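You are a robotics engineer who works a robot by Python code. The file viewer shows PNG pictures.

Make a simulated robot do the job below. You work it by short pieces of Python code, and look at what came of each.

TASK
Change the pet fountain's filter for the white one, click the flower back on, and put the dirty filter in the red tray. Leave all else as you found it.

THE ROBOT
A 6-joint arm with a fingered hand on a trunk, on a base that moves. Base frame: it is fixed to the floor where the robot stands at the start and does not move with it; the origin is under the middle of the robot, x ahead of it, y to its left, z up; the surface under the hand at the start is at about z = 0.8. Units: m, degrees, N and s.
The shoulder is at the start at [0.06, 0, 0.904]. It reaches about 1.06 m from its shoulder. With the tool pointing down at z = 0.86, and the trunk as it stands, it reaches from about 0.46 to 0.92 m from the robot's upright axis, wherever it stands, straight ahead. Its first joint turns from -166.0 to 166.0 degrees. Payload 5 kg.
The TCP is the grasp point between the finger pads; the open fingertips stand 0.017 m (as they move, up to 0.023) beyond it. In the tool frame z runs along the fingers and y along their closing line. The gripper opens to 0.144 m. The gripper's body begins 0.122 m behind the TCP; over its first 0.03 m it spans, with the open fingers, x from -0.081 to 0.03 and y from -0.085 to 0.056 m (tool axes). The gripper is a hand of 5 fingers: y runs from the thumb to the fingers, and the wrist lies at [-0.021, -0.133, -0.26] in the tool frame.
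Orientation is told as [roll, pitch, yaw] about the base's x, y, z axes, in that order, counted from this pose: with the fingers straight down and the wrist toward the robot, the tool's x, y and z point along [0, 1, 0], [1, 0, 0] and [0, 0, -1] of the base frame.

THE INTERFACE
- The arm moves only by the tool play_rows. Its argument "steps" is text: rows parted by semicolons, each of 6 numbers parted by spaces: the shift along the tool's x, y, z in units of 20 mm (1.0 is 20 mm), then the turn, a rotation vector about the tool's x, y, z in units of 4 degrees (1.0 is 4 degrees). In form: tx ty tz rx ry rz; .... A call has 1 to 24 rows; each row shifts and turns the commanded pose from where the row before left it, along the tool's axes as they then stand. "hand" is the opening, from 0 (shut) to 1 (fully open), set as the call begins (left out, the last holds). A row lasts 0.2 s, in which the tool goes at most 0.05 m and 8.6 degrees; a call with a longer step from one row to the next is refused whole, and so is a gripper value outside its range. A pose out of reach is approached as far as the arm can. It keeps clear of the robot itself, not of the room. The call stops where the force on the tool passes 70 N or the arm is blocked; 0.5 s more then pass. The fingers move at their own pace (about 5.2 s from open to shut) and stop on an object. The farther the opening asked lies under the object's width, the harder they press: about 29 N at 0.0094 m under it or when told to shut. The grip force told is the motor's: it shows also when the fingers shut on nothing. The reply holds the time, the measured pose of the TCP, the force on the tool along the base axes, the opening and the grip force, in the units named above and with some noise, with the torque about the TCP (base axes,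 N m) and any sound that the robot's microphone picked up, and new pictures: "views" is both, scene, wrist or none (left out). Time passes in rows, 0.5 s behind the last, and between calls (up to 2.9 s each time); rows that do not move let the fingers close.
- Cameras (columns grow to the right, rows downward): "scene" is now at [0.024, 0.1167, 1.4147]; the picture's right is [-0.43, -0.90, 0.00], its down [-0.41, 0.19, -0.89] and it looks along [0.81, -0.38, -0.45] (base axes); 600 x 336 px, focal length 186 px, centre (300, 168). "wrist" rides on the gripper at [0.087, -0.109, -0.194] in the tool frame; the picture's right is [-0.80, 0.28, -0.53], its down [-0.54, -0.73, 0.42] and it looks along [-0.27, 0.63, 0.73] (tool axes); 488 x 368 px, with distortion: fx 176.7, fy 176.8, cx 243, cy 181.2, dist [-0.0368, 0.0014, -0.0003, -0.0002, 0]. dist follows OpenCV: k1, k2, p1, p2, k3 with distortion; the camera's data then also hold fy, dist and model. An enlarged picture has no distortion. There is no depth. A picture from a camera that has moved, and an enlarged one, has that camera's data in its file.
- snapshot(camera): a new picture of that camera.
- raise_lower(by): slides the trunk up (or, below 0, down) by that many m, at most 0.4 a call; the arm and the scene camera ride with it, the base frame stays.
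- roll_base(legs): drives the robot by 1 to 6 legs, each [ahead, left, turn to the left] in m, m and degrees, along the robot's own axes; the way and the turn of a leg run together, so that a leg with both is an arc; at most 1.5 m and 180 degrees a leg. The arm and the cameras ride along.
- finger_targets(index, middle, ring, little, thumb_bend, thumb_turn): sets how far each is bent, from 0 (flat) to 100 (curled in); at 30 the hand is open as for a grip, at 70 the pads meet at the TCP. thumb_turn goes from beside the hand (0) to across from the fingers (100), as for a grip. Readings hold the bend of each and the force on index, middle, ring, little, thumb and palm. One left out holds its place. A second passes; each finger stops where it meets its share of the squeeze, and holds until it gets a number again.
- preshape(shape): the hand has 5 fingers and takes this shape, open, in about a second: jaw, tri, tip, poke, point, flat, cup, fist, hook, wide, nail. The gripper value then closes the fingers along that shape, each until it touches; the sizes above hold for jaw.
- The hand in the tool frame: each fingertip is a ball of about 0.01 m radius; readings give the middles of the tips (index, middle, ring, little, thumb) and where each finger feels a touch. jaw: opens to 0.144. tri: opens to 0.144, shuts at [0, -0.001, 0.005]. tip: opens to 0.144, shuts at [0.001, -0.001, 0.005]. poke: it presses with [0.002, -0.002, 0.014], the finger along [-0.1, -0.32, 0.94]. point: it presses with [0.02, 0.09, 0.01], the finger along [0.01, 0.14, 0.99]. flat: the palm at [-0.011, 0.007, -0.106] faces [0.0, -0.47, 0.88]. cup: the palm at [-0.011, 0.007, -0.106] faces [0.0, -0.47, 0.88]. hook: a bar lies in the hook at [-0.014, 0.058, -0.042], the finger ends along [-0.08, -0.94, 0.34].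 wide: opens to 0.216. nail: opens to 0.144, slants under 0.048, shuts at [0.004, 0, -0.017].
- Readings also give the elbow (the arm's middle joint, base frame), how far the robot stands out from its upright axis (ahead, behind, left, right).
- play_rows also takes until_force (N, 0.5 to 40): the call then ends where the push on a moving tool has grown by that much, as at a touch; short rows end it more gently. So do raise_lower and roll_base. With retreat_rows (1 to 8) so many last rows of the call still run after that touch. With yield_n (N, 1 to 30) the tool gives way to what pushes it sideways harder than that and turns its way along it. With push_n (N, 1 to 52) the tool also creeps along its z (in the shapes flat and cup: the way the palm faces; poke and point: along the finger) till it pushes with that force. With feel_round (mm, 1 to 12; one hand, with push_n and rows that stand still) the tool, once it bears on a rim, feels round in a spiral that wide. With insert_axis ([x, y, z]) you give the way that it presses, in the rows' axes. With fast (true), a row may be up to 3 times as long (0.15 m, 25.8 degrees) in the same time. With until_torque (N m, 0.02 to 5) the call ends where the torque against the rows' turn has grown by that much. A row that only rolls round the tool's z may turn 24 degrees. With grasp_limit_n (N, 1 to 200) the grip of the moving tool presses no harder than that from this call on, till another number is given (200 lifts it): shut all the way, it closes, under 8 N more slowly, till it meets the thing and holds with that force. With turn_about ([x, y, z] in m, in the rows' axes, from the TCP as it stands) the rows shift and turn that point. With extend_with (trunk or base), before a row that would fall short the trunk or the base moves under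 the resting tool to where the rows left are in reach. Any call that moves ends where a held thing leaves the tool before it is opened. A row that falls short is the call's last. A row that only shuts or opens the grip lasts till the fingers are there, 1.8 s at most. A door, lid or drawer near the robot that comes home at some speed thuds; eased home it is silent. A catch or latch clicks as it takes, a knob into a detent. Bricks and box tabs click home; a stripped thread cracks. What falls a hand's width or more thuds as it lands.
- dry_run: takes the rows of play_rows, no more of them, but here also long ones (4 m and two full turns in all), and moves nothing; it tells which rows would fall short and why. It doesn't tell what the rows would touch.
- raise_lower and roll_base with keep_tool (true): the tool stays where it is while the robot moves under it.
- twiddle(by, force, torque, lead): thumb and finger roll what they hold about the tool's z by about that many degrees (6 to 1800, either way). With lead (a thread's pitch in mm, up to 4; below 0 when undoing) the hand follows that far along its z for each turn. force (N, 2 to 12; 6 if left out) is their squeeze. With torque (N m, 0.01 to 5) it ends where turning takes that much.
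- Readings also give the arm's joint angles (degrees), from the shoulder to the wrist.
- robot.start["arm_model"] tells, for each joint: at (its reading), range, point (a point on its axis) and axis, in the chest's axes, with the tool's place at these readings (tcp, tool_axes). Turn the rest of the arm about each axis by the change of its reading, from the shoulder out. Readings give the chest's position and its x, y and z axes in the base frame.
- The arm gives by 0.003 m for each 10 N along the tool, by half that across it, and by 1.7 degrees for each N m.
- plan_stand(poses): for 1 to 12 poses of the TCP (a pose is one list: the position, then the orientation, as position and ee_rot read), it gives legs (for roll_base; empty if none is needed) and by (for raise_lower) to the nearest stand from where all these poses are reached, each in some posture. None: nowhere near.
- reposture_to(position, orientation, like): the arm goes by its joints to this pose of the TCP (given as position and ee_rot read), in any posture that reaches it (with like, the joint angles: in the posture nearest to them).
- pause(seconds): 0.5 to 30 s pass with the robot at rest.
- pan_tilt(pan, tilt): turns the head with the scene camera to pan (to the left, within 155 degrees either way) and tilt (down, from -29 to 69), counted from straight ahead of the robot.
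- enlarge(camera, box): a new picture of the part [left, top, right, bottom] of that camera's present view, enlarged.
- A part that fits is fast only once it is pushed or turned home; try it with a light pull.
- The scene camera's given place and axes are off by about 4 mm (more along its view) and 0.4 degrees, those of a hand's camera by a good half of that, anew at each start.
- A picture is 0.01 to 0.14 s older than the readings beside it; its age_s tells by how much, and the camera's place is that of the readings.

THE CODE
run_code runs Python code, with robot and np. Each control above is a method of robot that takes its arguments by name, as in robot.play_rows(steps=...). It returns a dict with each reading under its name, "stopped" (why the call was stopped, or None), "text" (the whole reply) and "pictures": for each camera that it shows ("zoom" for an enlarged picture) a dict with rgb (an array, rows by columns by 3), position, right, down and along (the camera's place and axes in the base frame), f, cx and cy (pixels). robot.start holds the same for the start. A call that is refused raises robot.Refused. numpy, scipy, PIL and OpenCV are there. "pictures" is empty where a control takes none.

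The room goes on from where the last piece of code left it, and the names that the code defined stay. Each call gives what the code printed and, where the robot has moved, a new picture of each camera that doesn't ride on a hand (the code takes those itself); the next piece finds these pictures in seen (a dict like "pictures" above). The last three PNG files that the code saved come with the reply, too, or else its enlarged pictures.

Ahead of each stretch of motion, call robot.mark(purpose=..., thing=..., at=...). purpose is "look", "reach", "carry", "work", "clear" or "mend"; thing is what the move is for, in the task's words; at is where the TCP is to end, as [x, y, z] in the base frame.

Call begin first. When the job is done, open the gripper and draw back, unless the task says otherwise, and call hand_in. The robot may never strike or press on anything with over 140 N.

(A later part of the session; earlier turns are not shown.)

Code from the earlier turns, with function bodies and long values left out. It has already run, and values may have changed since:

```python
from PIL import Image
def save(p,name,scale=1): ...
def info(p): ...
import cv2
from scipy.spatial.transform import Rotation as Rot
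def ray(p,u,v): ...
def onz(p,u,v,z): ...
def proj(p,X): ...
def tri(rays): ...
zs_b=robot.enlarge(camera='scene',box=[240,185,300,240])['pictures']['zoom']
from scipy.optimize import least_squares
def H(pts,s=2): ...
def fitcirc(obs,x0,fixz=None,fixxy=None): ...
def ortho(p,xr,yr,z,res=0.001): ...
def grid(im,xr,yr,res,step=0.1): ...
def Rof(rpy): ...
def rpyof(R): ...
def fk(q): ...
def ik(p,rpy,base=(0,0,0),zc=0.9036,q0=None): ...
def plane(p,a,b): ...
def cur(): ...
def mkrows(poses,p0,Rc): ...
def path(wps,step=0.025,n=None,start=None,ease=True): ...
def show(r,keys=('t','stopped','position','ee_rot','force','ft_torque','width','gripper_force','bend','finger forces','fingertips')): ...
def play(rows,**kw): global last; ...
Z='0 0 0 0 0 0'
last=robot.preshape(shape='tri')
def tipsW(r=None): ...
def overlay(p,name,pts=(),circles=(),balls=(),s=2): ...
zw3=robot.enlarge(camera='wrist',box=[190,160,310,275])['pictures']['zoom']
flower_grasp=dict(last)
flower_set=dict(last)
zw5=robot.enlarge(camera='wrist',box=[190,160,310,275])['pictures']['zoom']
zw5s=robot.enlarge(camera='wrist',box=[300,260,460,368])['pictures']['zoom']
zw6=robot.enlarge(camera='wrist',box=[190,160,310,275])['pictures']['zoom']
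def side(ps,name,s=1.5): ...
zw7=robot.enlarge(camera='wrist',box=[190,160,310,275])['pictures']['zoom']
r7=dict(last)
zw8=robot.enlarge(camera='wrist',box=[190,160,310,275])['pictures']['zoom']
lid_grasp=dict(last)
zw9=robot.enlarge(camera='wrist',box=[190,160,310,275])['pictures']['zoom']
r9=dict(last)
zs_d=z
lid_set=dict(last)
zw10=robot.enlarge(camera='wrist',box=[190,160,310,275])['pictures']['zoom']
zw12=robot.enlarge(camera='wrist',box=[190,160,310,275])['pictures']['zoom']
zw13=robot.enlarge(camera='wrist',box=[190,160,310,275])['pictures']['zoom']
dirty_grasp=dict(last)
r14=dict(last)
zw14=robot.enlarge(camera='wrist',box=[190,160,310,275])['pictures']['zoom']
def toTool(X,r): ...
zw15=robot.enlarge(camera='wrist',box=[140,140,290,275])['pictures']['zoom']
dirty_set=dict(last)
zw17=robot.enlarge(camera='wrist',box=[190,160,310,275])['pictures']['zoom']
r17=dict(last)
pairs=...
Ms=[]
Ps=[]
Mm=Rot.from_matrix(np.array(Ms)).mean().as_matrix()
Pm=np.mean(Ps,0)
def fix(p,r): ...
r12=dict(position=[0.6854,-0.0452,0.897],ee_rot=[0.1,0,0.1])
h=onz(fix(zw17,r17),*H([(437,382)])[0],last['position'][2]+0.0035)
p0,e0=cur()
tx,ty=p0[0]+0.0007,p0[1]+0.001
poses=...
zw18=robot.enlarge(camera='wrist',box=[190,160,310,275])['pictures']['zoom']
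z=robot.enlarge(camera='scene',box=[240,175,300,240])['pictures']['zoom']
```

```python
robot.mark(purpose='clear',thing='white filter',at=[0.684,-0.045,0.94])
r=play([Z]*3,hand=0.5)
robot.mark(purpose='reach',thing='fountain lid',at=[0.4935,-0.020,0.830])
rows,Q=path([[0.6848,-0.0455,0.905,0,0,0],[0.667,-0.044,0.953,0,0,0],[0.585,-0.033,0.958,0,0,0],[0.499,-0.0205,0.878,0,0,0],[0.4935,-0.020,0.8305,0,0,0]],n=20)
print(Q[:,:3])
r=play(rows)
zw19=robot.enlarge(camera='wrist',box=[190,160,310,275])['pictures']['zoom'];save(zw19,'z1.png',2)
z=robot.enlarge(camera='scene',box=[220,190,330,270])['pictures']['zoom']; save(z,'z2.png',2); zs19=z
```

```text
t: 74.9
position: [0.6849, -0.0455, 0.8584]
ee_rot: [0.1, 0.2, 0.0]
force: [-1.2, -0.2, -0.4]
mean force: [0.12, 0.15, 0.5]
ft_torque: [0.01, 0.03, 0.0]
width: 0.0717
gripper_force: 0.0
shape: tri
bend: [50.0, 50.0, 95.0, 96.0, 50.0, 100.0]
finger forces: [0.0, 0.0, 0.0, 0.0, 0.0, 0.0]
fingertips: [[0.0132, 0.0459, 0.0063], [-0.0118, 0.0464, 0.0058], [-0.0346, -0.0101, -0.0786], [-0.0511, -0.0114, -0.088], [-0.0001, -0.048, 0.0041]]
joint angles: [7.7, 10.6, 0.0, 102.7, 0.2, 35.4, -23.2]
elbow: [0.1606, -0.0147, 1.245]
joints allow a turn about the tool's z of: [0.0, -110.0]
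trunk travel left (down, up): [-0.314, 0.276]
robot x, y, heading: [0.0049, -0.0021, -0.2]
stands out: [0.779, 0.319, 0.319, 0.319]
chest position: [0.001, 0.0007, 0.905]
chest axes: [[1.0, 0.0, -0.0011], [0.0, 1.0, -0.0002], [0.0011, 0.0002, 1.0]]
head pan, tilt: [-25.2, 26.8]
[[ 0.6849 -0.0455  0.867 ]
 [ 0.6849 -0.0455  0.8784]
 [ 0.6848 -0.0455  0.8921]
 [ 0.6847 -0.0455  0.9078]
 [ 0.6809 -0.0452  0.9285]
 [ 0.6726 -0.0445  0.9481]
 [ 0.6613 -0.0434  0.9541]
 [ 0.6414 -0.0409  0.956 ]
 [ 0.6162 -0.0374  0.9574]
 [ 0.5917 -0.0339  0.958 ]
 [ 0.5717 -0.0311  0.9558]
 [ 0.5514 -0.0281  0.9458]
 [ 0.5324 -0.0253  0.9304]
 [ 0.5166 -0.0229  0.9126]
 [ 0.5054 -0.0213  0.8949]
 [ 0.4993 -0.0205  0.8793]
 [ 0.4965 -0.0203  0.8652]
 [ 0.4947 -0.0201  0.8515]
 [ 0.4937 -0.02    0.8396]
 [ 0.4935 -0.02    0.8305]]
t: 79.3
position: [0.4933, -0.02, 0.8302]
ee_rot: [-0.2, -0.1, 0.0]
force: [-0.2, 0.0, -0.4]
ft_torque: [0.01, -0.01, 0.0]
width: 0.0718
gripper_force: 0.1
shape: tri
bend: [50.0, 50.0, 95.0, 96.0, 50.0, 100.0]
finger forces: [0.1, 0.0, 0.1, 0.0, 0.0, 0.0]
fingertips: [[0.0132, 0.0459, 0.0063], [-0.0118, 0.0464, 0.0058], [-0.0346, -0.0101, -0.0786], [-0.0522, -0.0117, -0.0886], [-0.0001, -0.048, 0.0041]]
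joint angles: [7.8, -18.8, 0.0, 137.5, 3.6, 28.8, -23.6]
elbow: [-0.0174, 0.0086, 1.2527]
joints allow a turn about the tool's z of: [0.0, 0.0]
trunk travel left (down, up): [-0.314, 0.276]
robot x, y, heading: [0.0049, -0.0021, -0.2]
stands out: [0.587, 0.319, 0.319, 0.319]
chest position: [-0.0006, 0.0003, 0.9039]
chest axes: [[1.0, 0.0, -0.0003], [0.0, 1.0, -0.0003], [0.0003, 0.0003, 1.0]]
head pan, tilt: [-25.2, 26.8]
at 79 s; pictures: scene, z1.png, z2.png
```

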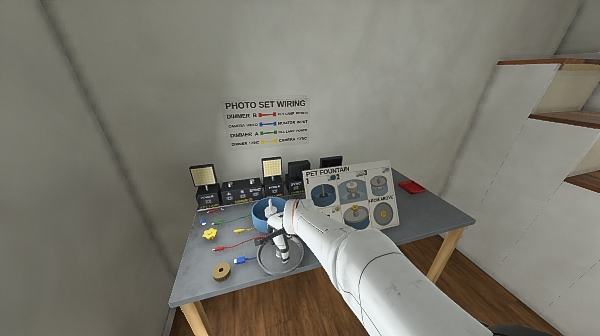

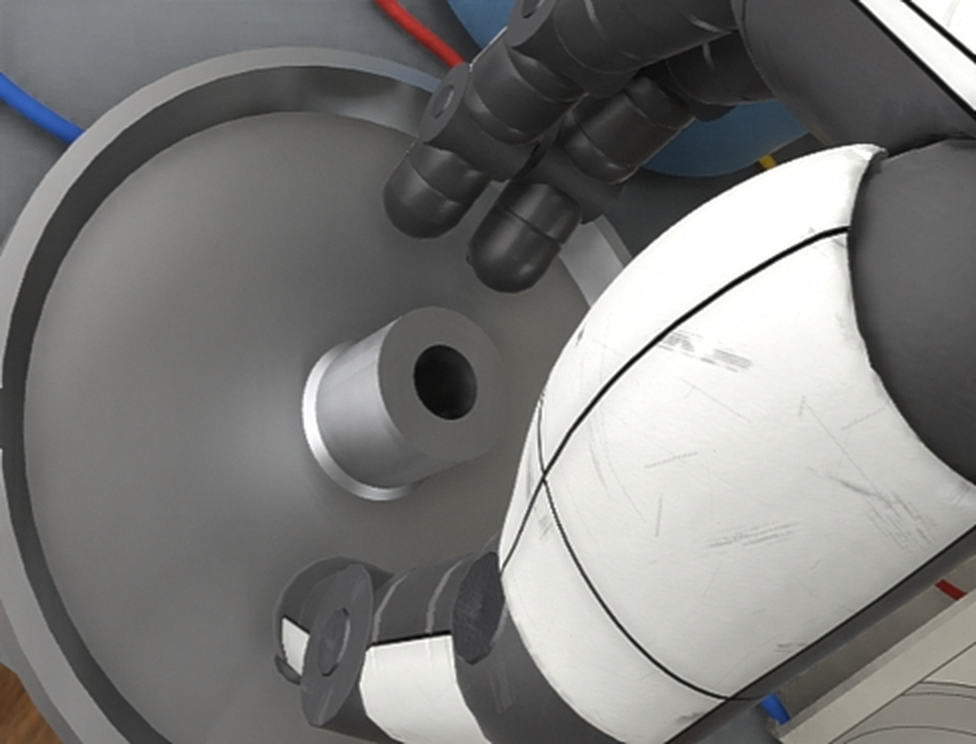

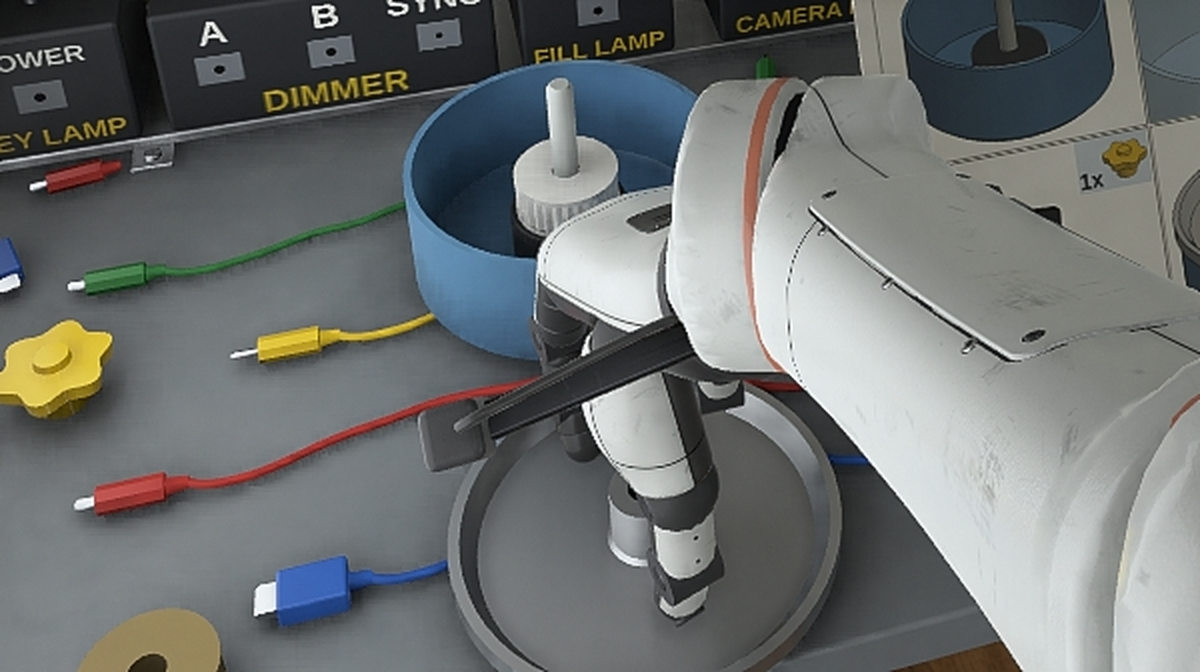

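```python
r=play([Z]*7,hand=0.05,grasp_limit_n=22)
lid_grasp2=dict(last)
robot.mark(purpose='carry',thing='fountain lid',at=[0.6853,-0.0445,0.896])
if r['width']>0.018 and r['gripper_force']>15:
    rows,Q=path([[0.497,-0.020,0.925,0,0,0],[0.565,-0.029,0.973,0,0,0],[0.665,-0.042,0.973,0,0,0],[0.6853,-0.044,0.959,0,0,0]],n=18)
    r=play(rows+[Z]*2)
r20=dict(last)
zw20=robot.enlarge(camera='wrist',box=[190,160,310,275])['pictures']['zoom'];save(zw20,'z1.png',2)
z=robot.enlarge(camera='scene',box=[240,175,300,240])['pictures']['zoom']; save(z,'z2.png',2); zs20=z
```

```text
t: 82.5
position: [0.4947, -0.0202, 0.8284]
ee_rot: [-0.2, -0.4, 0.0]
force: [-0.4, -1.2, 0.3]
mean force: [-0.27, 0.16, 0.18]
ft_torque: [-0.03, -0.02, 0.02]
width: 0.0196
gripper_force: 15.4
shape: tri
bend: [67.0, 64.0, 100.0, 100.0, 63.0, 100.0]
finger forces: [5.7, 10.3, 0.1, 0.0, 14.5, 0.1]
fingertips: [[0.0119, 0.0155, 0.0058], [-0.0134, 0.0197, 0.0068], [-0.035, -0.0071, -0.0931], [-0.0529, -0.0083, -0.0999], [-0.0004, -0.0238, 0.0041]]
touch: [[0.0055, 0.0118, 0.006], [-0.0109, 0.0128, 0.0061], -, -, [-0.0027, -0.0155, 0.004]]
joint angles: [7.8, -18.7, 0.0, 137.5, 3.9, 28.4, -23.7]
elbow: [-0.0138, 0.008, 1.2497]
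joints allow a turn about the tool's z of: [0.0, 0.0]
trunk travel left (down, up): [-0.314, 0.276]
robot x, y, heading: [0.0049, -0.0021, -0.2]
stands out: [0.57, 0.319, 0.319, 0.319]
chest position: [-0.0007, 0.0003, 0.904]
chest axes: [[1.0, 0.0, -0.0002], [0.0, 1.0, -0.0003], [0.0002, 0.0003, 1.0]]
head pan, tilt: [-25.2, 26.8]
t: 87.2
position: [0.6855, -0.0432, 0.9572]
ee_rot: [0.1, 0.3, 0.0]
force: [-0.1, -0.3, -2.2]
mean force: [0.33, 0.2, -1.9]
ft_torque: [0.0, -0.03, 0.01]
width: 0.0192
gripper_force: 22.2
shape: tri
bend: [67.0, 64.0, 100.0, 100.0, 63.0, 100.0]
finger forces: [8.6, 15.5, 0.0, 0.0, 20.2, 0.0]
fingertips: [[0.013, 0.0155, 0.0041], [-0.0126, 0.0212, 0.0063], [-0.0362, -0.0076, -0.0925], [-0.0529, -0.0078, -0.1], [0.0, -0.0229, 0.0041]]
touch: [[0.0075, 0.0104, 0.0047], [-0.0115, 0.0143, 0.0057], -, -, [-0.0017, -0.0145, 0.0039]]
joint angles: [7.6, 7.6, 0.0, 92.1, -6.8, 51.2, -24.3]
elbow: [0.1451, -0.0109, 1.2489]
joints allow a turn about the tool's z of: [120.0, -100.0]
trunk travel left (down, up): [-0.314, 0.276]
robot x, y, heading: [0.0049, -0.0021, -0.2]
stands out: [0.762, 0.319, 0.319, 0.319]
chest position: [0.0016, 0.0006, 0.9047]
chest axes: [[1.0, 0.0, -0.0011], [0.0, 1.0, -0.0002], [0.0011, 0.0002, 1.0]]
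head pan, tilt: [-25.2, 26.8]
at 87 s; pictures: scene, z1.png, z2.png
```

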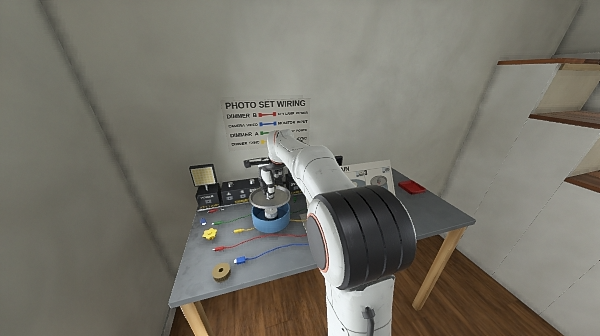

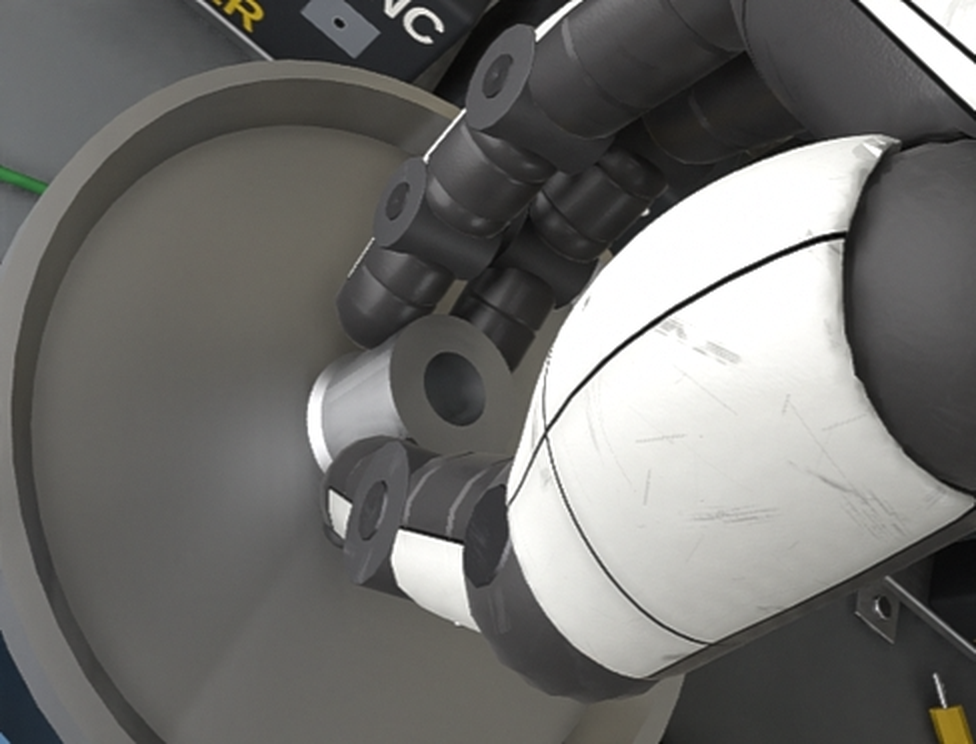

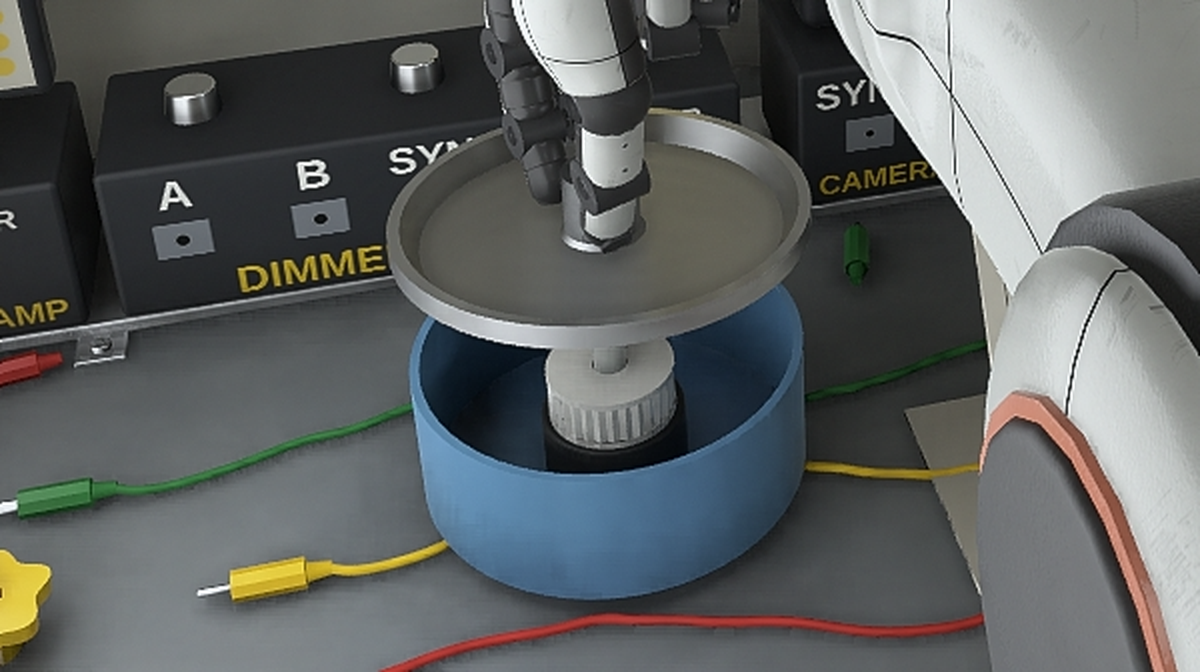

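```python
from scipy.ndimage import map_coordinates, gaussian_filter
def circ3(pose,h,r,a):
    R=Rot.from_euler('xy',pose[3:5],degrees=True).as_matrix()
    return np.array(pose[:3])+np.c_[r*np.cos(a),r*np.sin(a),np.full(len(a),h)]@R.T
def snap(p,pts,pose,h,r,w=2.0):
    # densify hand-picked points along the fitted ellipse normal
    g=gaussian_filter(np.asarray(p['rgb']).astype(float).mean(2),0.7);a=np.linspace(0,2*np.pi,720);E=proj(p,circ3(pose,h,r,a));out=[]
    for uv in H(pts):
        uv=np.array(uv);i=np.argmin(np.linalg.norm(E-uv,axis=1));t=E[(i+1)%720]-E[i-1];t/=np.linalg.norm(t);n=np.array([-t[1],t[0]])
        s=np.linspace(-w,w,41);prof=0
        for k in (-2,-1,0,1,2):
            Pp=uv+np.outer(s,n)+k*t;prof=prof+map_coordinates(g,[Pp[:,1],Pp[:,0]],order=3,mode='nearest')
        d=np.abs(np.gradient(prof));j=np.argmax(d[2:-2])+2;out.append(uv+s[j]*n)
    return np.array(out)
def cres(p,uvs,pose,h,r):
    a=np.linspace(0,2*np.pi,721)[:-1];E=proj(p,circ3(pose,h,r,a));o=[]
    for uv in uvs:
        i=np.argmin(np.linalg.norm(E-uv,axis=1));t=E[(i+1)%720]-E[i-1];t/=np.linalg.norm(t);o.append((uv-E[i])@np.array([-t[1],t[0]]))
    return np.array(o)
model=dict(rim=[0.012,0.088],floor=[0.0,0.076],base=[0.0,0.0178],top=[0.030,0.0155],hole=[0.030,0.0075])
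def auto(p,pose,h,r,ok,w=3,n=90,thr=6):
    g=gaussian_filter(np.asarray(p['rgb']).astype(float).mean(2),0.7);a=np.linspace(0,2*np.pi,n+1)[:-1]
    E=proj(p,circ3(pose,h,r,a));E2=proj(p,circ3(pose,h,r,a+0.01));out=[]
    for uv,uv2 in zip(E,E2):
        if not ok(uv[0]*2,uv[1]*2) or uv[0]<4 or uv[1]<4 or uv[1]>g.shape[0]-5: continue
        t=(uv2-uv)/np.linalg.norm(uv2-uv);nn=np.array([-t[1],t[0]]);s=np.linspace(-w,w,int(w*20)+1);prof=0
        for k in (-1,0,1):
            Pp=uv+np.outer(s,nn)+k*t;prof=prof+map_coordinates(g,[Pp[:,1],Pp[:,0]],order=1,mode='nearest')/3
        d=np.abs(gaussian_filter(np.gradient(prof),5))*10;j=np.argmax(d)
        if 2<j<len(s)-3 and d[j]>thr*0.3: out.append(uv+s[j]*nn)
    return np.array(out).reshape(-1,2)
oks=dict(rim=lambda u,v:u<430,floor=lambda u,v:u<400,base=lambda u,v:u<335 and 360<v<450,top=lambda u,v:v<430 and (u<410 or v<370),hole=lambda u,v:True)
def fitpose(p,pose,keys,ws=(4,3,2,1.5),fixtilt=False):
    pose=np.array(pose,float)
    for w_ in ws:
        obs={k:auto(p,pose,*model[k],oks[k],w=w_,n=(120 if k in('rim','floor') else 40)) for k in keys}
        s=least_squares(lambda x:np.concatenate([cres(p,obs[k],x,*model[k]) for k in keys]+([x[3:5]*100] if fixtilt else [])),pose,loss='soft_l1',f_scale=0.3,x_scale=[.001,.001,.001,1,1]);pose=s.x
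    return pose,obs,{k:(len(obs[k]),np.round(np.median(cres(p,obs[k],pose,*model[k])),2),np.round(np.std(cres(p,obs[k],pose,*model[k])),2)) for k in keys}
r19=dict(position=[0.4933,-0.02,0.8302],ee_rot=[-0.2,-0.1,0]);p19=fix(zw19,r19)
c=onz(p19,*H([(445,381)])[0],0.8355);print(c)
pose19,obs19,st=fitpose(p19,[c[0],c[1],0.8055,0,0],list(model),fixtilt=True);print(pose19,st)
def drawfit(p,pose,obs,name):
    im=np.array(Image.fromarray(p['rgb']).resize((p['rgb'].shape[1]*2,p['rgb'].shape[0]*2),Image.LANCZOS))
    for k in model:
        E=(proj(p,circ3(pose,*model[k],np.linspace(0,2*np.pi,91)))+0.5)*2-0.5;cv2.polylines(im,[np.round(E*8).astype(np.int32)],False,(255,0,255),1,cv2.LINE_AA,3)
        for uv in obs.get(k,[]): cv2.circle(im,tuple(np.round(uv*2+0.5).astype(int).tolist()),2,(0,255,0),-1)
    Image.fromarray(im).save(name)
drawfit(p19,pose19,obs19,'z1.png')
```

```text
[ 0.4927 -0.0218  0.8355]
[ 0.4933 -0.0224  0.8047 -0.0003  0.0001] {'rim': (29, np.float64(-0.23), np.float64(0.59)), 'floor': (50, np.float64(0.05), np.float64(0.17)), 'base': (7, np.float64(-0.14), np.float64(0.09)), 'top': (7, np.float64(0.73), np.float64(0.19)), 'hole': (38, np.float64(0.41), np.float64(0.23))}
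at 87 s; pictures: z1.png
```

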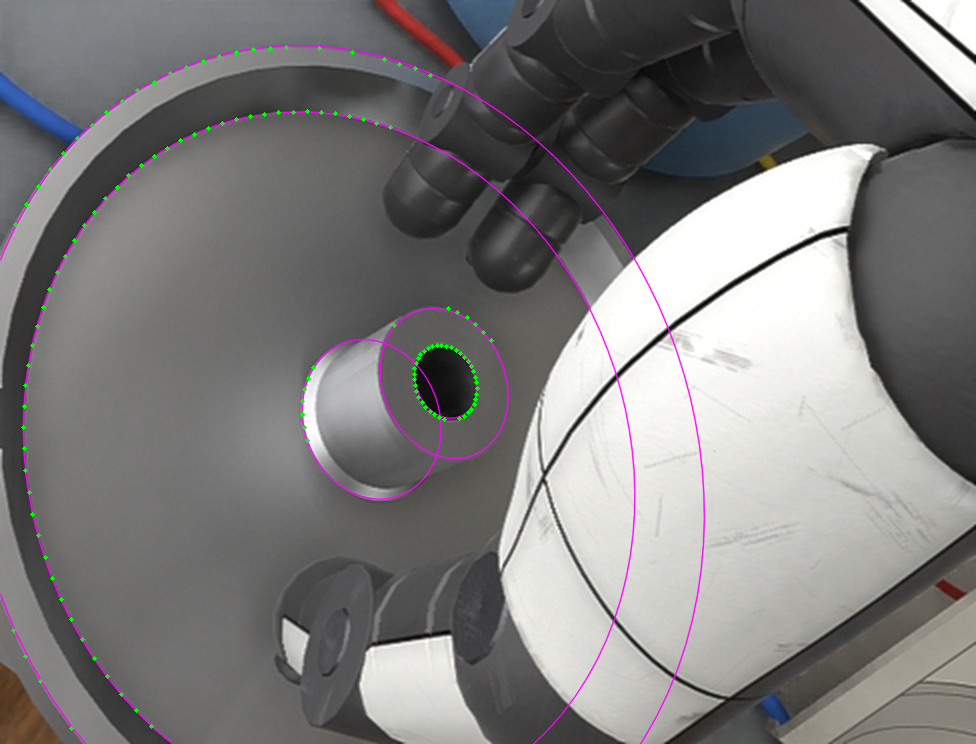

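```python
model['hole'][1]=0.0073;model['top'][1]=0.0152
def lidpose(z,r,uvh,uvb):
    p=fix(z,r);zt=r['position'][2]
    best=None
    for dz in (0.003,0.005,0.007):
      for tl in ((0,0),(1.5,0),(0,-1.5),(1.5,-1.5)):
        c=onz(p,*H([uvh])[0],zt+dz);R=Rot.from_euler('xy',tl,degrees=True).as_matrix();b=c-R[:,2]*0.03
        try: pose,obs,st=fitpose(p,[*b,*tl],list(model),ws=(4,2,1.5))
        except Exception as e: continue
        sc=sum((np.abs(cres(p,obs[k],pose,*model[k]))<0.4).sum() for k in model)
        if best is None or sc>best[0]: best=(sc,pose,obs,st)
    return p,best
for nm,z,r,uv in [('seated',zw8,lid_grasp,(438,386)),('lifted',zw9,r9,(437,389)),('table',zw19,r19,(445,381)),('now',zw20,r20,(455,388))]:
    p,b=lidpose(z,r,uv,None);print(nm,b[0],b[1],toTool(b[1][:3],r))
drawfit(p,b[1],b[2],'z1.png');pose20=b[1]
```

```text
seated 75 [ 0.6827 -0.0452  0.8703 -0.9477  0.4046] [-0.0019 -0.001   0.027 ]
numpy/_core/fromnumeric.py:3860: RuntimeWarning: Mean of empty slice.
  return _methods._mean(a, axis=axis, dtype=dtype,
numpy/_core/_methods.py:144: RuntimeWarning: invalid value encountered in scalar divide
  ret = ret.dtype.type(ret / rcount)
numpy/_core/_methods.py:222: RuntimeWarning: Degrees of freedom <= 0 for slice
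  ret = _var(a, axis=axis, dtype=dtype, out=out, ddof=ddof,
numpy/_core/_methods.py:180: RuntimeWarning: invalid value encountered in divide
  arrmean = um.true_divide(arrmean, div, out=arrmean,
numpy/_core/_methods.py:214: RuntimeWarning: invalid value encountered in scalar divide
  ret = ret.dtype.type(ret / rcount)
lifted 78 [ 0.6818 -0.0464  0.9448 -1.4097  0.2873] [-0.0026 -0.001   0.0276]
table 82 [ 0.4935 -0.0224  0.805  -1.1    -0.2313] [-0.0023  0.0002  0.0252]
now 73 [ 0.6844 -0.0472  0.9324  0.1     1.085 ] [-0.0041 -0.0009  0.0248]
at 87 s; pictures: z1.png
```

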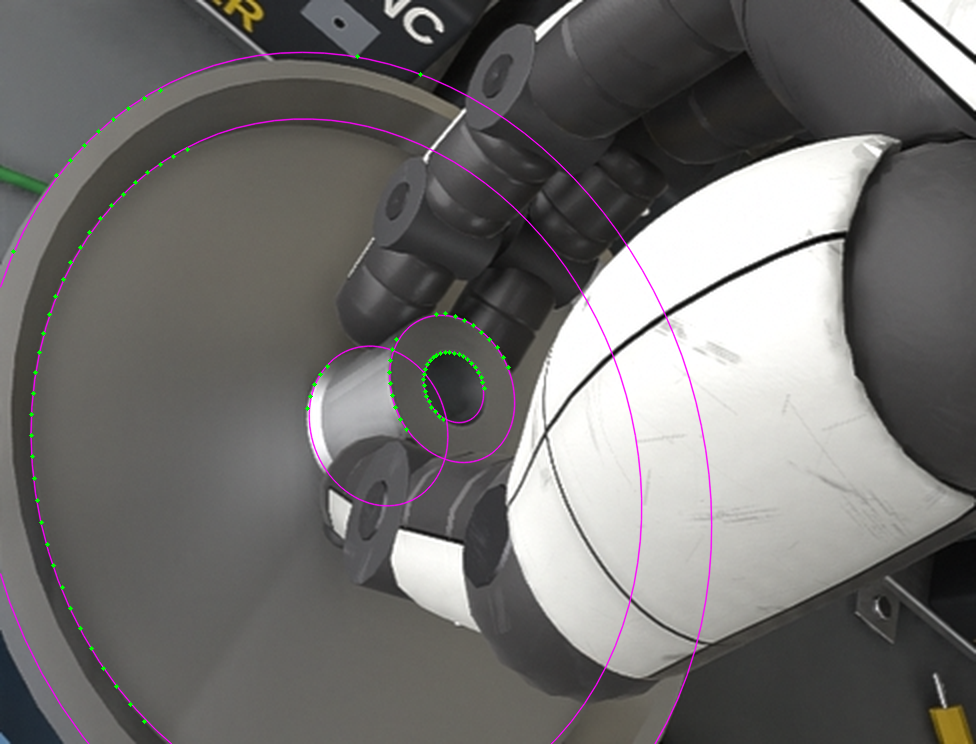

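```python
import warnings;warnings.filterwarnings('ignore')
p20=fix(zw20,r20)
man=dict(rim=[(295,60),(160,91),(60,175),(420,80),(665,720),(678,692)],floor=[(300,126),(188,149),(31,435),(145,722),(60,258)],base=[(307,412),(325,369)],hole=[(424,383),(485,395),(448,351),(462,425)],top=[(389,378),(440,313)])
s=least_squares(lambda x:np.concatenate([cres(p20,np.array(H(man[k])),x,*model[k]) for k in man]),pose20,x_scale=[.001,.001,.001,1,1]);print(s.x,s.fun.round(1))
pose20,obs,st=fitpose(p20,s.x,list(model),ws=(2,1.5));print(pose20,st,toTool(pose20[:3],r20));drawfit(p20,pose20,obs,'z1.png')
# scene: rim fits, seated / lifted / now
for nm,p,pts,x0 in [('seated',zs_b,[(363,295),(847,260),(590,429),(420,190),(760,147),(440,395),(780,366)],[.684,-.045,.871,0,0]),
    ('lifted',zs_d,[(383,208),(810,178),(590,319),(440,125),(730,98),(450,292),(745,270),(660,79)],[.684,-.045,.945,0,0]),
    ('now',zs20,[(386,230),(811,200),(580,324),(445,152),(730,127),(455,304),(745,280),(660,110)],[.684,-.045,.93,0,0])]:
    pose=np.array(x0,float)
    pose=least_squares(lambda x:np.r_[cres(p,np.array(H(pts)),x,*model['rim']),(x[2]-x0[2])*1000],pose,x_scale=[.001,.001,.001,1,1]).x
    print(nm,pose)
```

```text
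[ 0.6833 -0.0468  0.9322  1.0248  3.3184] [-1.4 -1.3 -1.3  1.8 -0.8 -0.1 -0.9 -0.6 -1.  -0.1  5.4 -0.4 -0.9 -0.2
  1.3  0.6  1.5  0.6  1.4]
[ 0.6834 -0.047   0.9322  0.7231  3.7671] {'rim': (18, np.float64(-0.04), np.float64(0.32)), 'floor': (50, np.float64(0.06), np.float64(0.33)), 'base': (9, np.float64(-0.09), np.float64(0.21)), 'top': (15, np.float64(0.8), np.float64(0.16)), 'hole': (25, np.float64(0.06), np.float64(0.5))} [-0.0039 -0.0019  0.025 ]
seated [ 0.6863 -0.0487  0.8707  1.2307 -0.4812]
lifted [ 0.6834 -0.0495  0.9446  1.381   0.2344]
now [ 0.6887 -0.0507  0.9301  2.5823  4.2311]
at 87 s; pictures: z1.png
```

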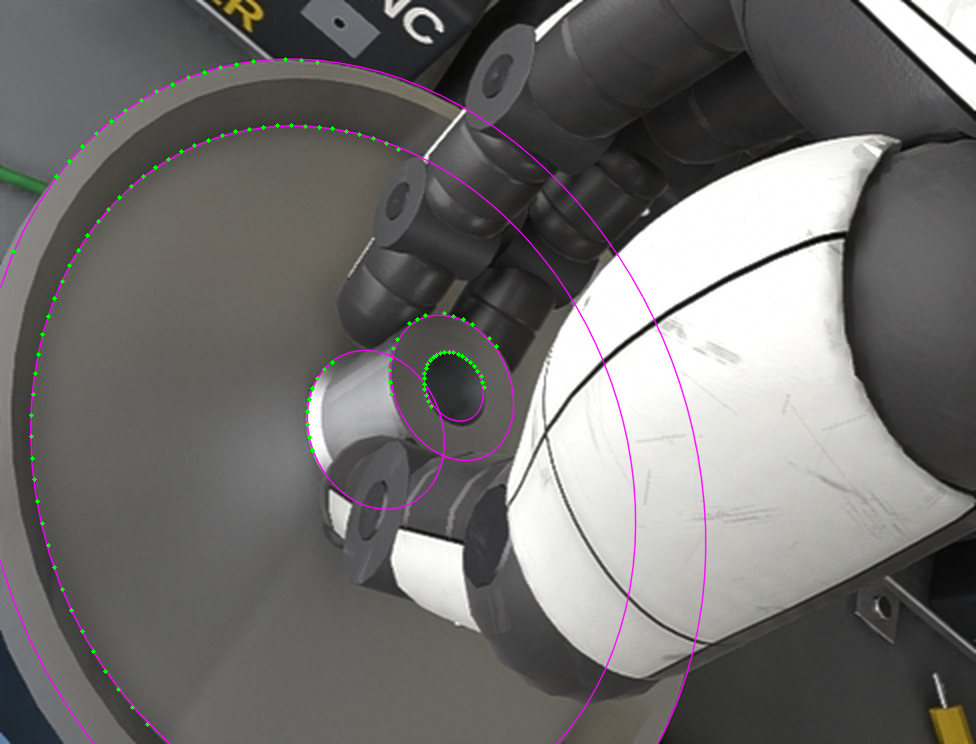

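```python
p0,e0=cur();Rn=Rot.from_euler('xy',[-1.5,-3.8],degrees=True).as_matrix()@Rof(e0);en=rpyof(Rn)
off=Rn@np.array([-0.0039,-0.0019,0.025]);t=np.array([0.6842,-0.0453])-off[:2];print(en,off,t)
poses=[(np.r_[(p0[:2]+t)/2,0.9565],Rof((e0+en)/2))]+[(np.r_[t,z],Rn) for z in [0.955,0.953,0.9505,0.948,0.9455,0.943,0.940,0.936,0.931,0.926,0.921,0.916,0.912,0.908,0.905,0.902,0.899,0.897,0.895,0.893,0.891,0.889]]
r=play(mkrows(poses,p0,Rof(e0)),until_force=5)
zw21=robot.enlarge(camera='wrist',box=[190,160,310,275])['pictures']['zoom'];save(zw21,'z1.png',2)
z=robot.enlarge(camera='scene',box=[240,175,300,240])['pictures']['zoom']; save(z,'z2.png',2)
```

```text
[-1.3995 -3.5001 -0.0079] [-0.0004 -0.0045 -0.025 ] [ 0.6846 -0.0408]
t: 92.4
position: [0.6836, -0.0408, 0.8934]
ee_rot: [-1.3, -3.2, 0.0]
force: [1.5, 2.1, 1.0]
ft_torque: [0.02, 0.05, -0.01]
width: 0.0198
gripper_force: 22.0
shape: tri
bend: [68.0, 64.0, 100.0, 100.0, 63.0, 100.0]
finger forces: [10.8, 17.7, 0.0, 0.1, 20.3, 0.0]
fingertips: [[0.0118, 0.0155, 0.0056], [-0.0126, 0.0212, 0.0063], [-0.0362, -0.0076, -0.0925], [-0.0529, -0.0078, -0.1], [-0.0005, -0.0236, 0.004]]
touch: [[0.0061, 0.0115, 0.0045], [-0.0109, 0.0137, 0.0068], -, -, [-0.0035, -0.0149, 0.0043]]
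joint angles: [6.8, 6.6, 0.0, 103.3, -2.1, 34.8, -20.9]
elbow: [0.1383, -0.01, 1.2517]
joints allow a turn about the tool's z of: [0.0, -110.0]
trunk travel left (down, up): [-0.314, 0.276]
robot x, y, heading: [0.0049, -0.0021, -0.2]
stands out: [0.758, 0.319, 0.319, 0.319]
chest position: [0.0016, 0.0007, 0.9047]
chest axes: [[1.0, 0.0, -0.0011], [0.0, 1.0, -0.0003], [0.0011, 0.0003, 1.0]]
head pan, tilt: [-25.2, 26.8]
stopped in row 23: the force on the tool changed by as much as was asked; the commanded pose now lies on the row's line, as far along as the tool got
at 92 s; pictures: scene, z1.png, z2.png
```

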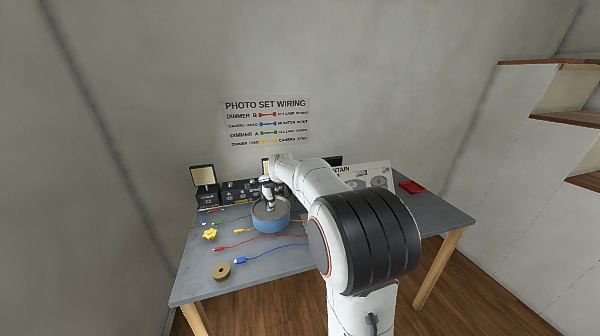

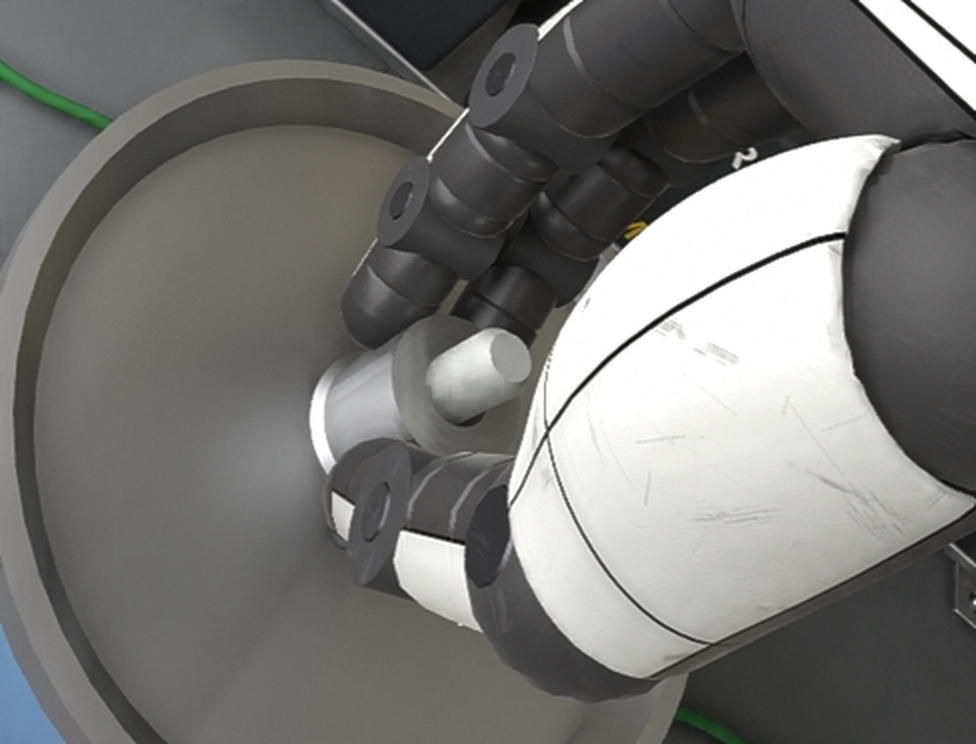

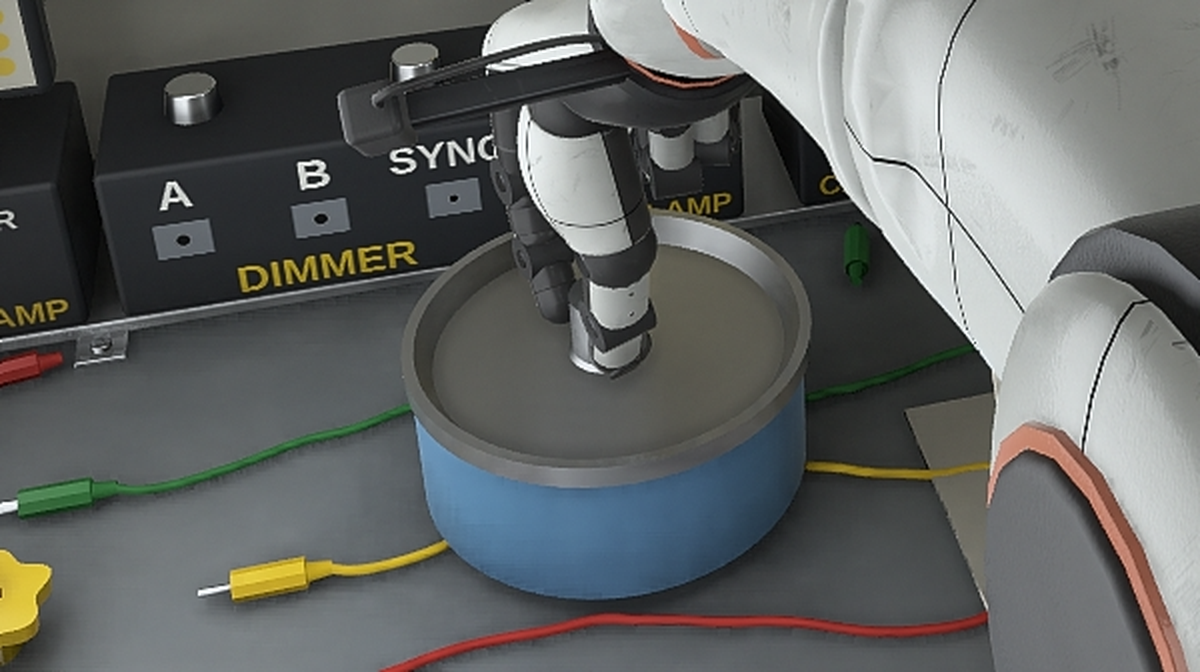

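```python
robot.mark(purpose='clear',thing='fountain lid',at=[0.685,-0.03,0.94])
r=play([Z]*3,hand=0.48)
zw22=robot.enlarge(camera='wrist',box=[190,160,310,275])['pictures']['zoom'];r22=dict(last)
fp=np.array(flower_set['position'])
robot.mark(purpose='reach',thing='flower',at=fp.tolist())
rows,Q=path([[0.6843,-0.036,0.925,-0.5,-1.5,0],[0.686,0.03,0.948,0,0,4],[0.688,0.15,0.925,0,0,10],[fp[0],fp[1]-0.002,0.865,0,0,12],[fp[0],fp[1],fp[2],0,0,12]],n=18)
r=play(rows)
zw23=robot.enlarge(camera='wrist',box=[190,160,310,275])['pictures']['zoom'];side([zw6,zw23],'z1.png')
z=robot.enlarge(camera='wrist',box=[300,260,460,368])['pictures']['zoom']; side([zw5s,z],'z2.png'); save(zw22,'z3.png',2)
```

```text
t: 94.3
position: [0.6844, -0.041, 0.8944]
ee_rot: [-1.3, -3.2, 0.0]
force: [0.1, 0.5, -0.8]
mean force: [0.68, 0.62, 0.32]
ft_torque: [0.02, 0.01, 0.04]
width: 0.0691
gripper_force: 0.1
shape: tri
bend: [51.0, 51.0, 95.0, 96.0, 50.0, 100.0]
finger forces: [0.0, 0.0, 0.0, 0.1, 0.1, 0.0]
fingertips: [[0.0121, 0.0442, 0.0051], [-0.0117, 0.0441, 0.0051], [-0.0361, -0.0093, -0.0793], [-0.0511, -0.0128, -0.0886], [0.0, -0.046, 0.0041]]
joint angles: [6.9, 6.5, 0.0, 103.5, -2.0, 34.6, -21.0]
elbow: [0.138, -0.0076, 1.2515]
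joints allow a turn about the tool's z of: [0.0, -110.0]
trunk travel left (down, up): [-0.314, 0.276]
robot x, y, heading: [0.0049, -0.0021, -0.2]
stands out: [0.774, 0.319, 0.319, 0.319]
chest position: [0.0015, 0.0006, 0.9047]
chest axes: [[1.0, 0.0, -0.001], [0.0, 1.0, -0.0003], [0.001, 0.0003, 1.0]]
head pan, tilt: [-25.2, 26.8]
t: 98.9
position: [0.6899, 0.2171, 0.8249]
ee_rot: [-0.1, -0.1, 11.9]
force: [-1.0, -0.4, 0.3]
ft_torque: [-0.02, 0.03, -0.02]
width: 0.0691
gripper_force: 0.0
shape: tri
bend: [51.0, 51.0, 95.0, 96.0, 50.0, 100.0]
finger forces: [0.1, 0.0, 0.0, 0.1, 0.1, 0.1]
fingertips: [[0.0119, 0.0448, 0.0052], [-0.0117, 0.0441, 0.0051], [-0.0361, -0.0093, -0.0793], [-0.0511, -0.0128, -0.0886], [0.0, -0.046, 0.0041]]
joint angles: [-18.4, 17.2, 0.0, 98.7, -16.4, 31.7, 4.4]
elbow: [0.1961, 0.0449, 1.2314]
joints allow a turn about the tool's z of: [120.0, 0.0]
trunk travel left (down, up): [-0.314, 0.276]
robot x, y, heading: [0.0049, -0.0021, -0.2]
stands out: [0.785, 0.319, 0.319, 0.319]
chest position: [0.0018, 0.0017, 0.9039]
chest axes: [[1.0, 0.0, -0.0011], [0.0, 1.0, -0.0009], [0.0011, 0.0009, 1.0]]
head pan, tilt: [-25.2, 26.8]
at 99 s; pictures: scene, z1.png, z2.png, z3.png
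```

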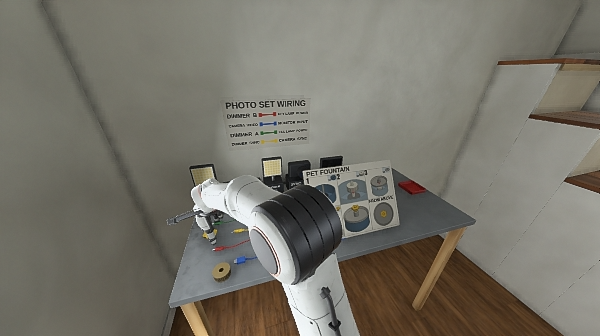

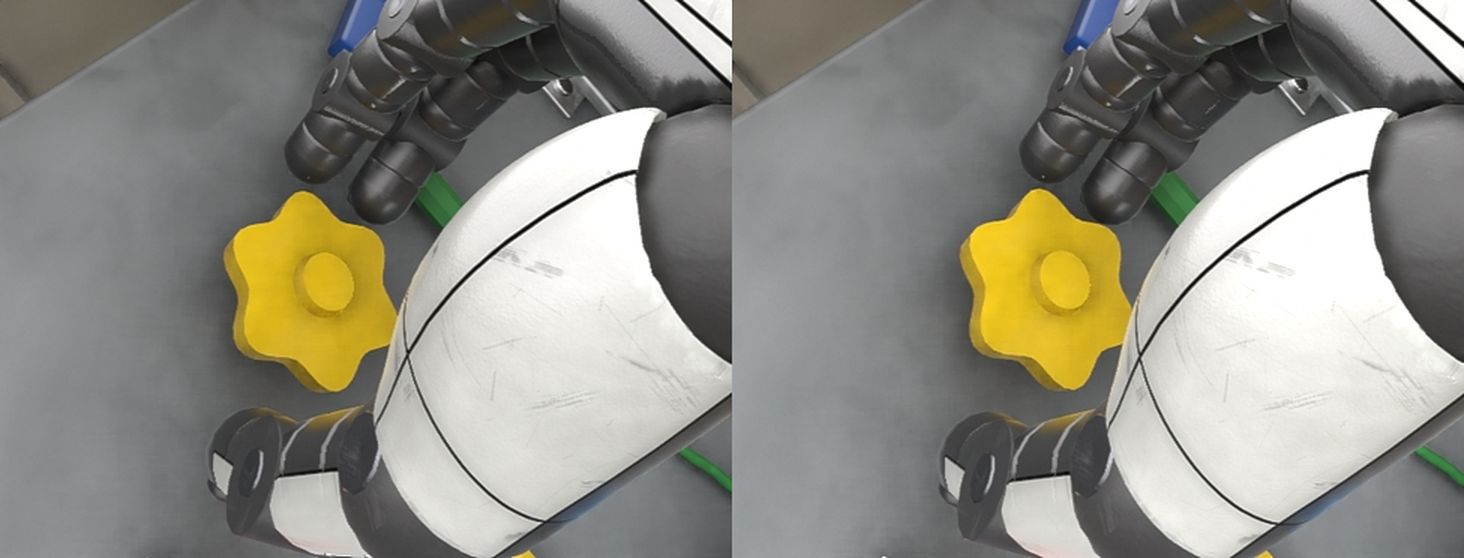

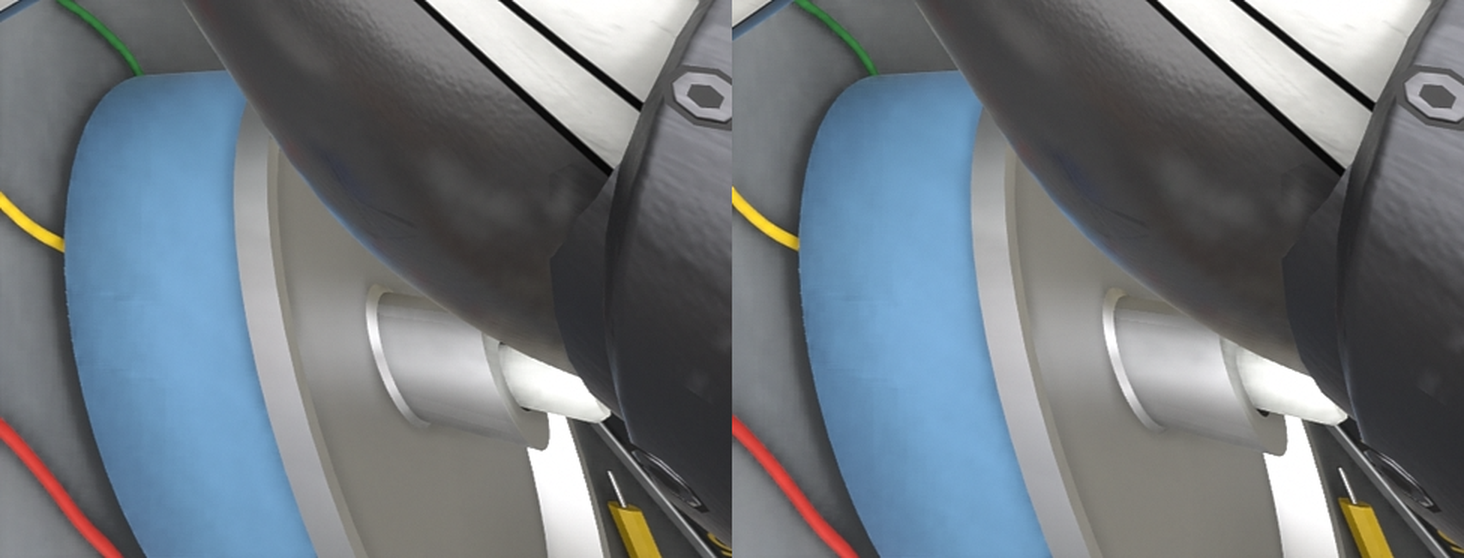

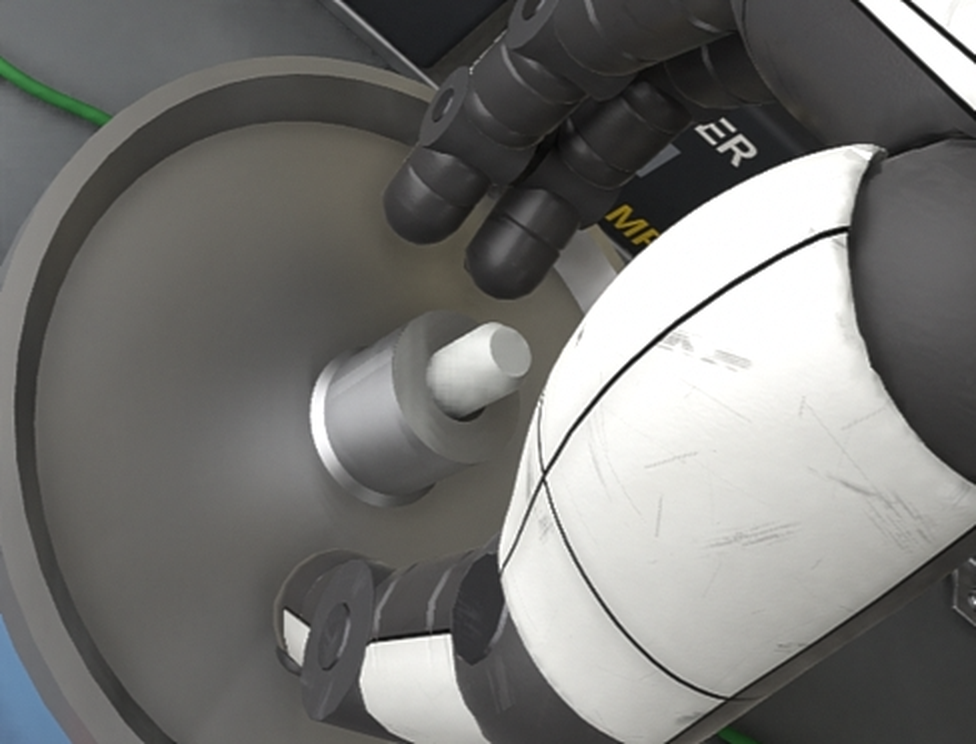

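```python
r=play(['-0.02 0 -0.04 0 0 0']+[Z]*7,hand=0.15,grasp_limit_n=25)
flower_grasp2=dict(last)
robot.mark(purpose='carry',thing='flower',at=[0.6846,-0.0452,0.94])
if r['width']>0.038 and r['gripper_force']>15:
    rows,Q=path([[0.6895,0.214,0.868,0,0,12],[0.688,0.14,0.945,0,0,12],[0.685,0.0,0.975,0,0,12],[0.6846,-0.0452,0.955,0,0,12]],n=17)
    r=play(rows+[Z]*2)
r24=dict(last)
zw24=robot.enlarge(camera='wrist',box=[190,160,310,275])['pictures']['zoom'];save(zw24,'z1.png',2)
z=robot.enlarge(camera='scene',box=[240,175,300,235])['pictures']['zoom']; save(z,'z2.png',2); zs24=z
```

```text
t: 101.3
position: [0.6877, 0.2149, 0.8256]
ee_rot: [-0.1, 0.0, 11.9]
force: [0.1, -0.3, -0.3]
mean force: [0.19, -0.17, -0.12]
ft_torque: [-0.02, -0.01, -0.02]
width: 0.0424
gripper_force: 25.0
shape: tri
bend: [58.0, 59.0, 100.0, 100.0, 57.0, 100.0]
finger forces: [11.8, 11.8, 0.0, 0.0, 23.1, 0.1]
fingertips: [[0.0118, 0.0308, 0.0062], [-0.013, 0.0307, 0.0054], [-0.0369, -0.0068, -0.0912], [-0.0524, -0.0078, -0.1006], [0.0011, -0.0346, 0.0036]]
touch: [[0.0113, 0.0243, 0.0048], [-0.0111, 0.0239, 0.0063], -, -, [0.0022, -0.0265, 0.0034]]
joint angles: [-18.3, 17.2, 0.0, 98.6, -16.2, 31.8, 4.1]
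elbow: [0.1931, 0.042, 1.2285]
joints allow a turn about the tool's z of: [120.0, 0.0]
trunk travel left (down, up): [-0.314, 0.276]
robot x, y, heading: [0.0049, -0.0021, -0.2]
stands out: [0.776, 0.319, 0.319, 0.319]
chest position: [0.0018, 0.0017, 0.9039]
chest axes: [[1.0, 0.0, -0.0011], [0.0, 1.0, -0.0009], [0.0011, 0.0009, 1.0]]
head pan, tilt: [-25.2, 26.8]
t: 106.0
position: [0.6852, -0.0461, 0.9549]
ee_rot: [-0.1, 0.0, 11.9]
force: [0.7, 0.5, -0.2]
mean force: [0.22, -0.16, -0.51]
ft_torque: [0.01, 0.02, 0.01]
width: 0.0426
gripper_force: 24.7
shape: tri
bend: [58.0, 59.0, 100.0, 100.0, 57.0, 100.0]
finger forces: [11.6, 12.1, 0.0, 0.0, 23.2, 0.0]
fingertips: [[0.0118, 0.0308, 0.0062], [-0.013, 0.0307, 0.0054], [-0.0357, -0.006, -0.0934], [-0.0524, -0.0078, -0.1006], [0.0002, -0.0336, 0.0035]]
touch: [[0.0109, 0.0237, 0.0047], [-0.0111, 0.0234, 0.0059], -, -, [0.0021, -0.0254, 0.0041]]
joint angles: [10.8, 9.5, 0.0, 90.2, 4.1, 54.8, -46.0]
elbow: [0.1574, -0.0177, 1.2488]
joints allow a turn about the tool's z of: [130.0, -90.0]
trunk travel left (down, up): [-0.314, 0.276]
robot x, y, heading: [0.0049, -0.0021, -0.2]
stands out: [0.773, 0.319, 0.319, 0.319]
chest position: [0.0012, 0.0012, 0.9038]
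chest axes: [[1.0, 0.0, -0.0011], [0.0, 1.0, -0.0002], [0.0011, 0.0002, 1.0]]
head pan, tilt: [-25.2, 26.8]
at 106 s; pictures: scene, z1.png, z2.png
```

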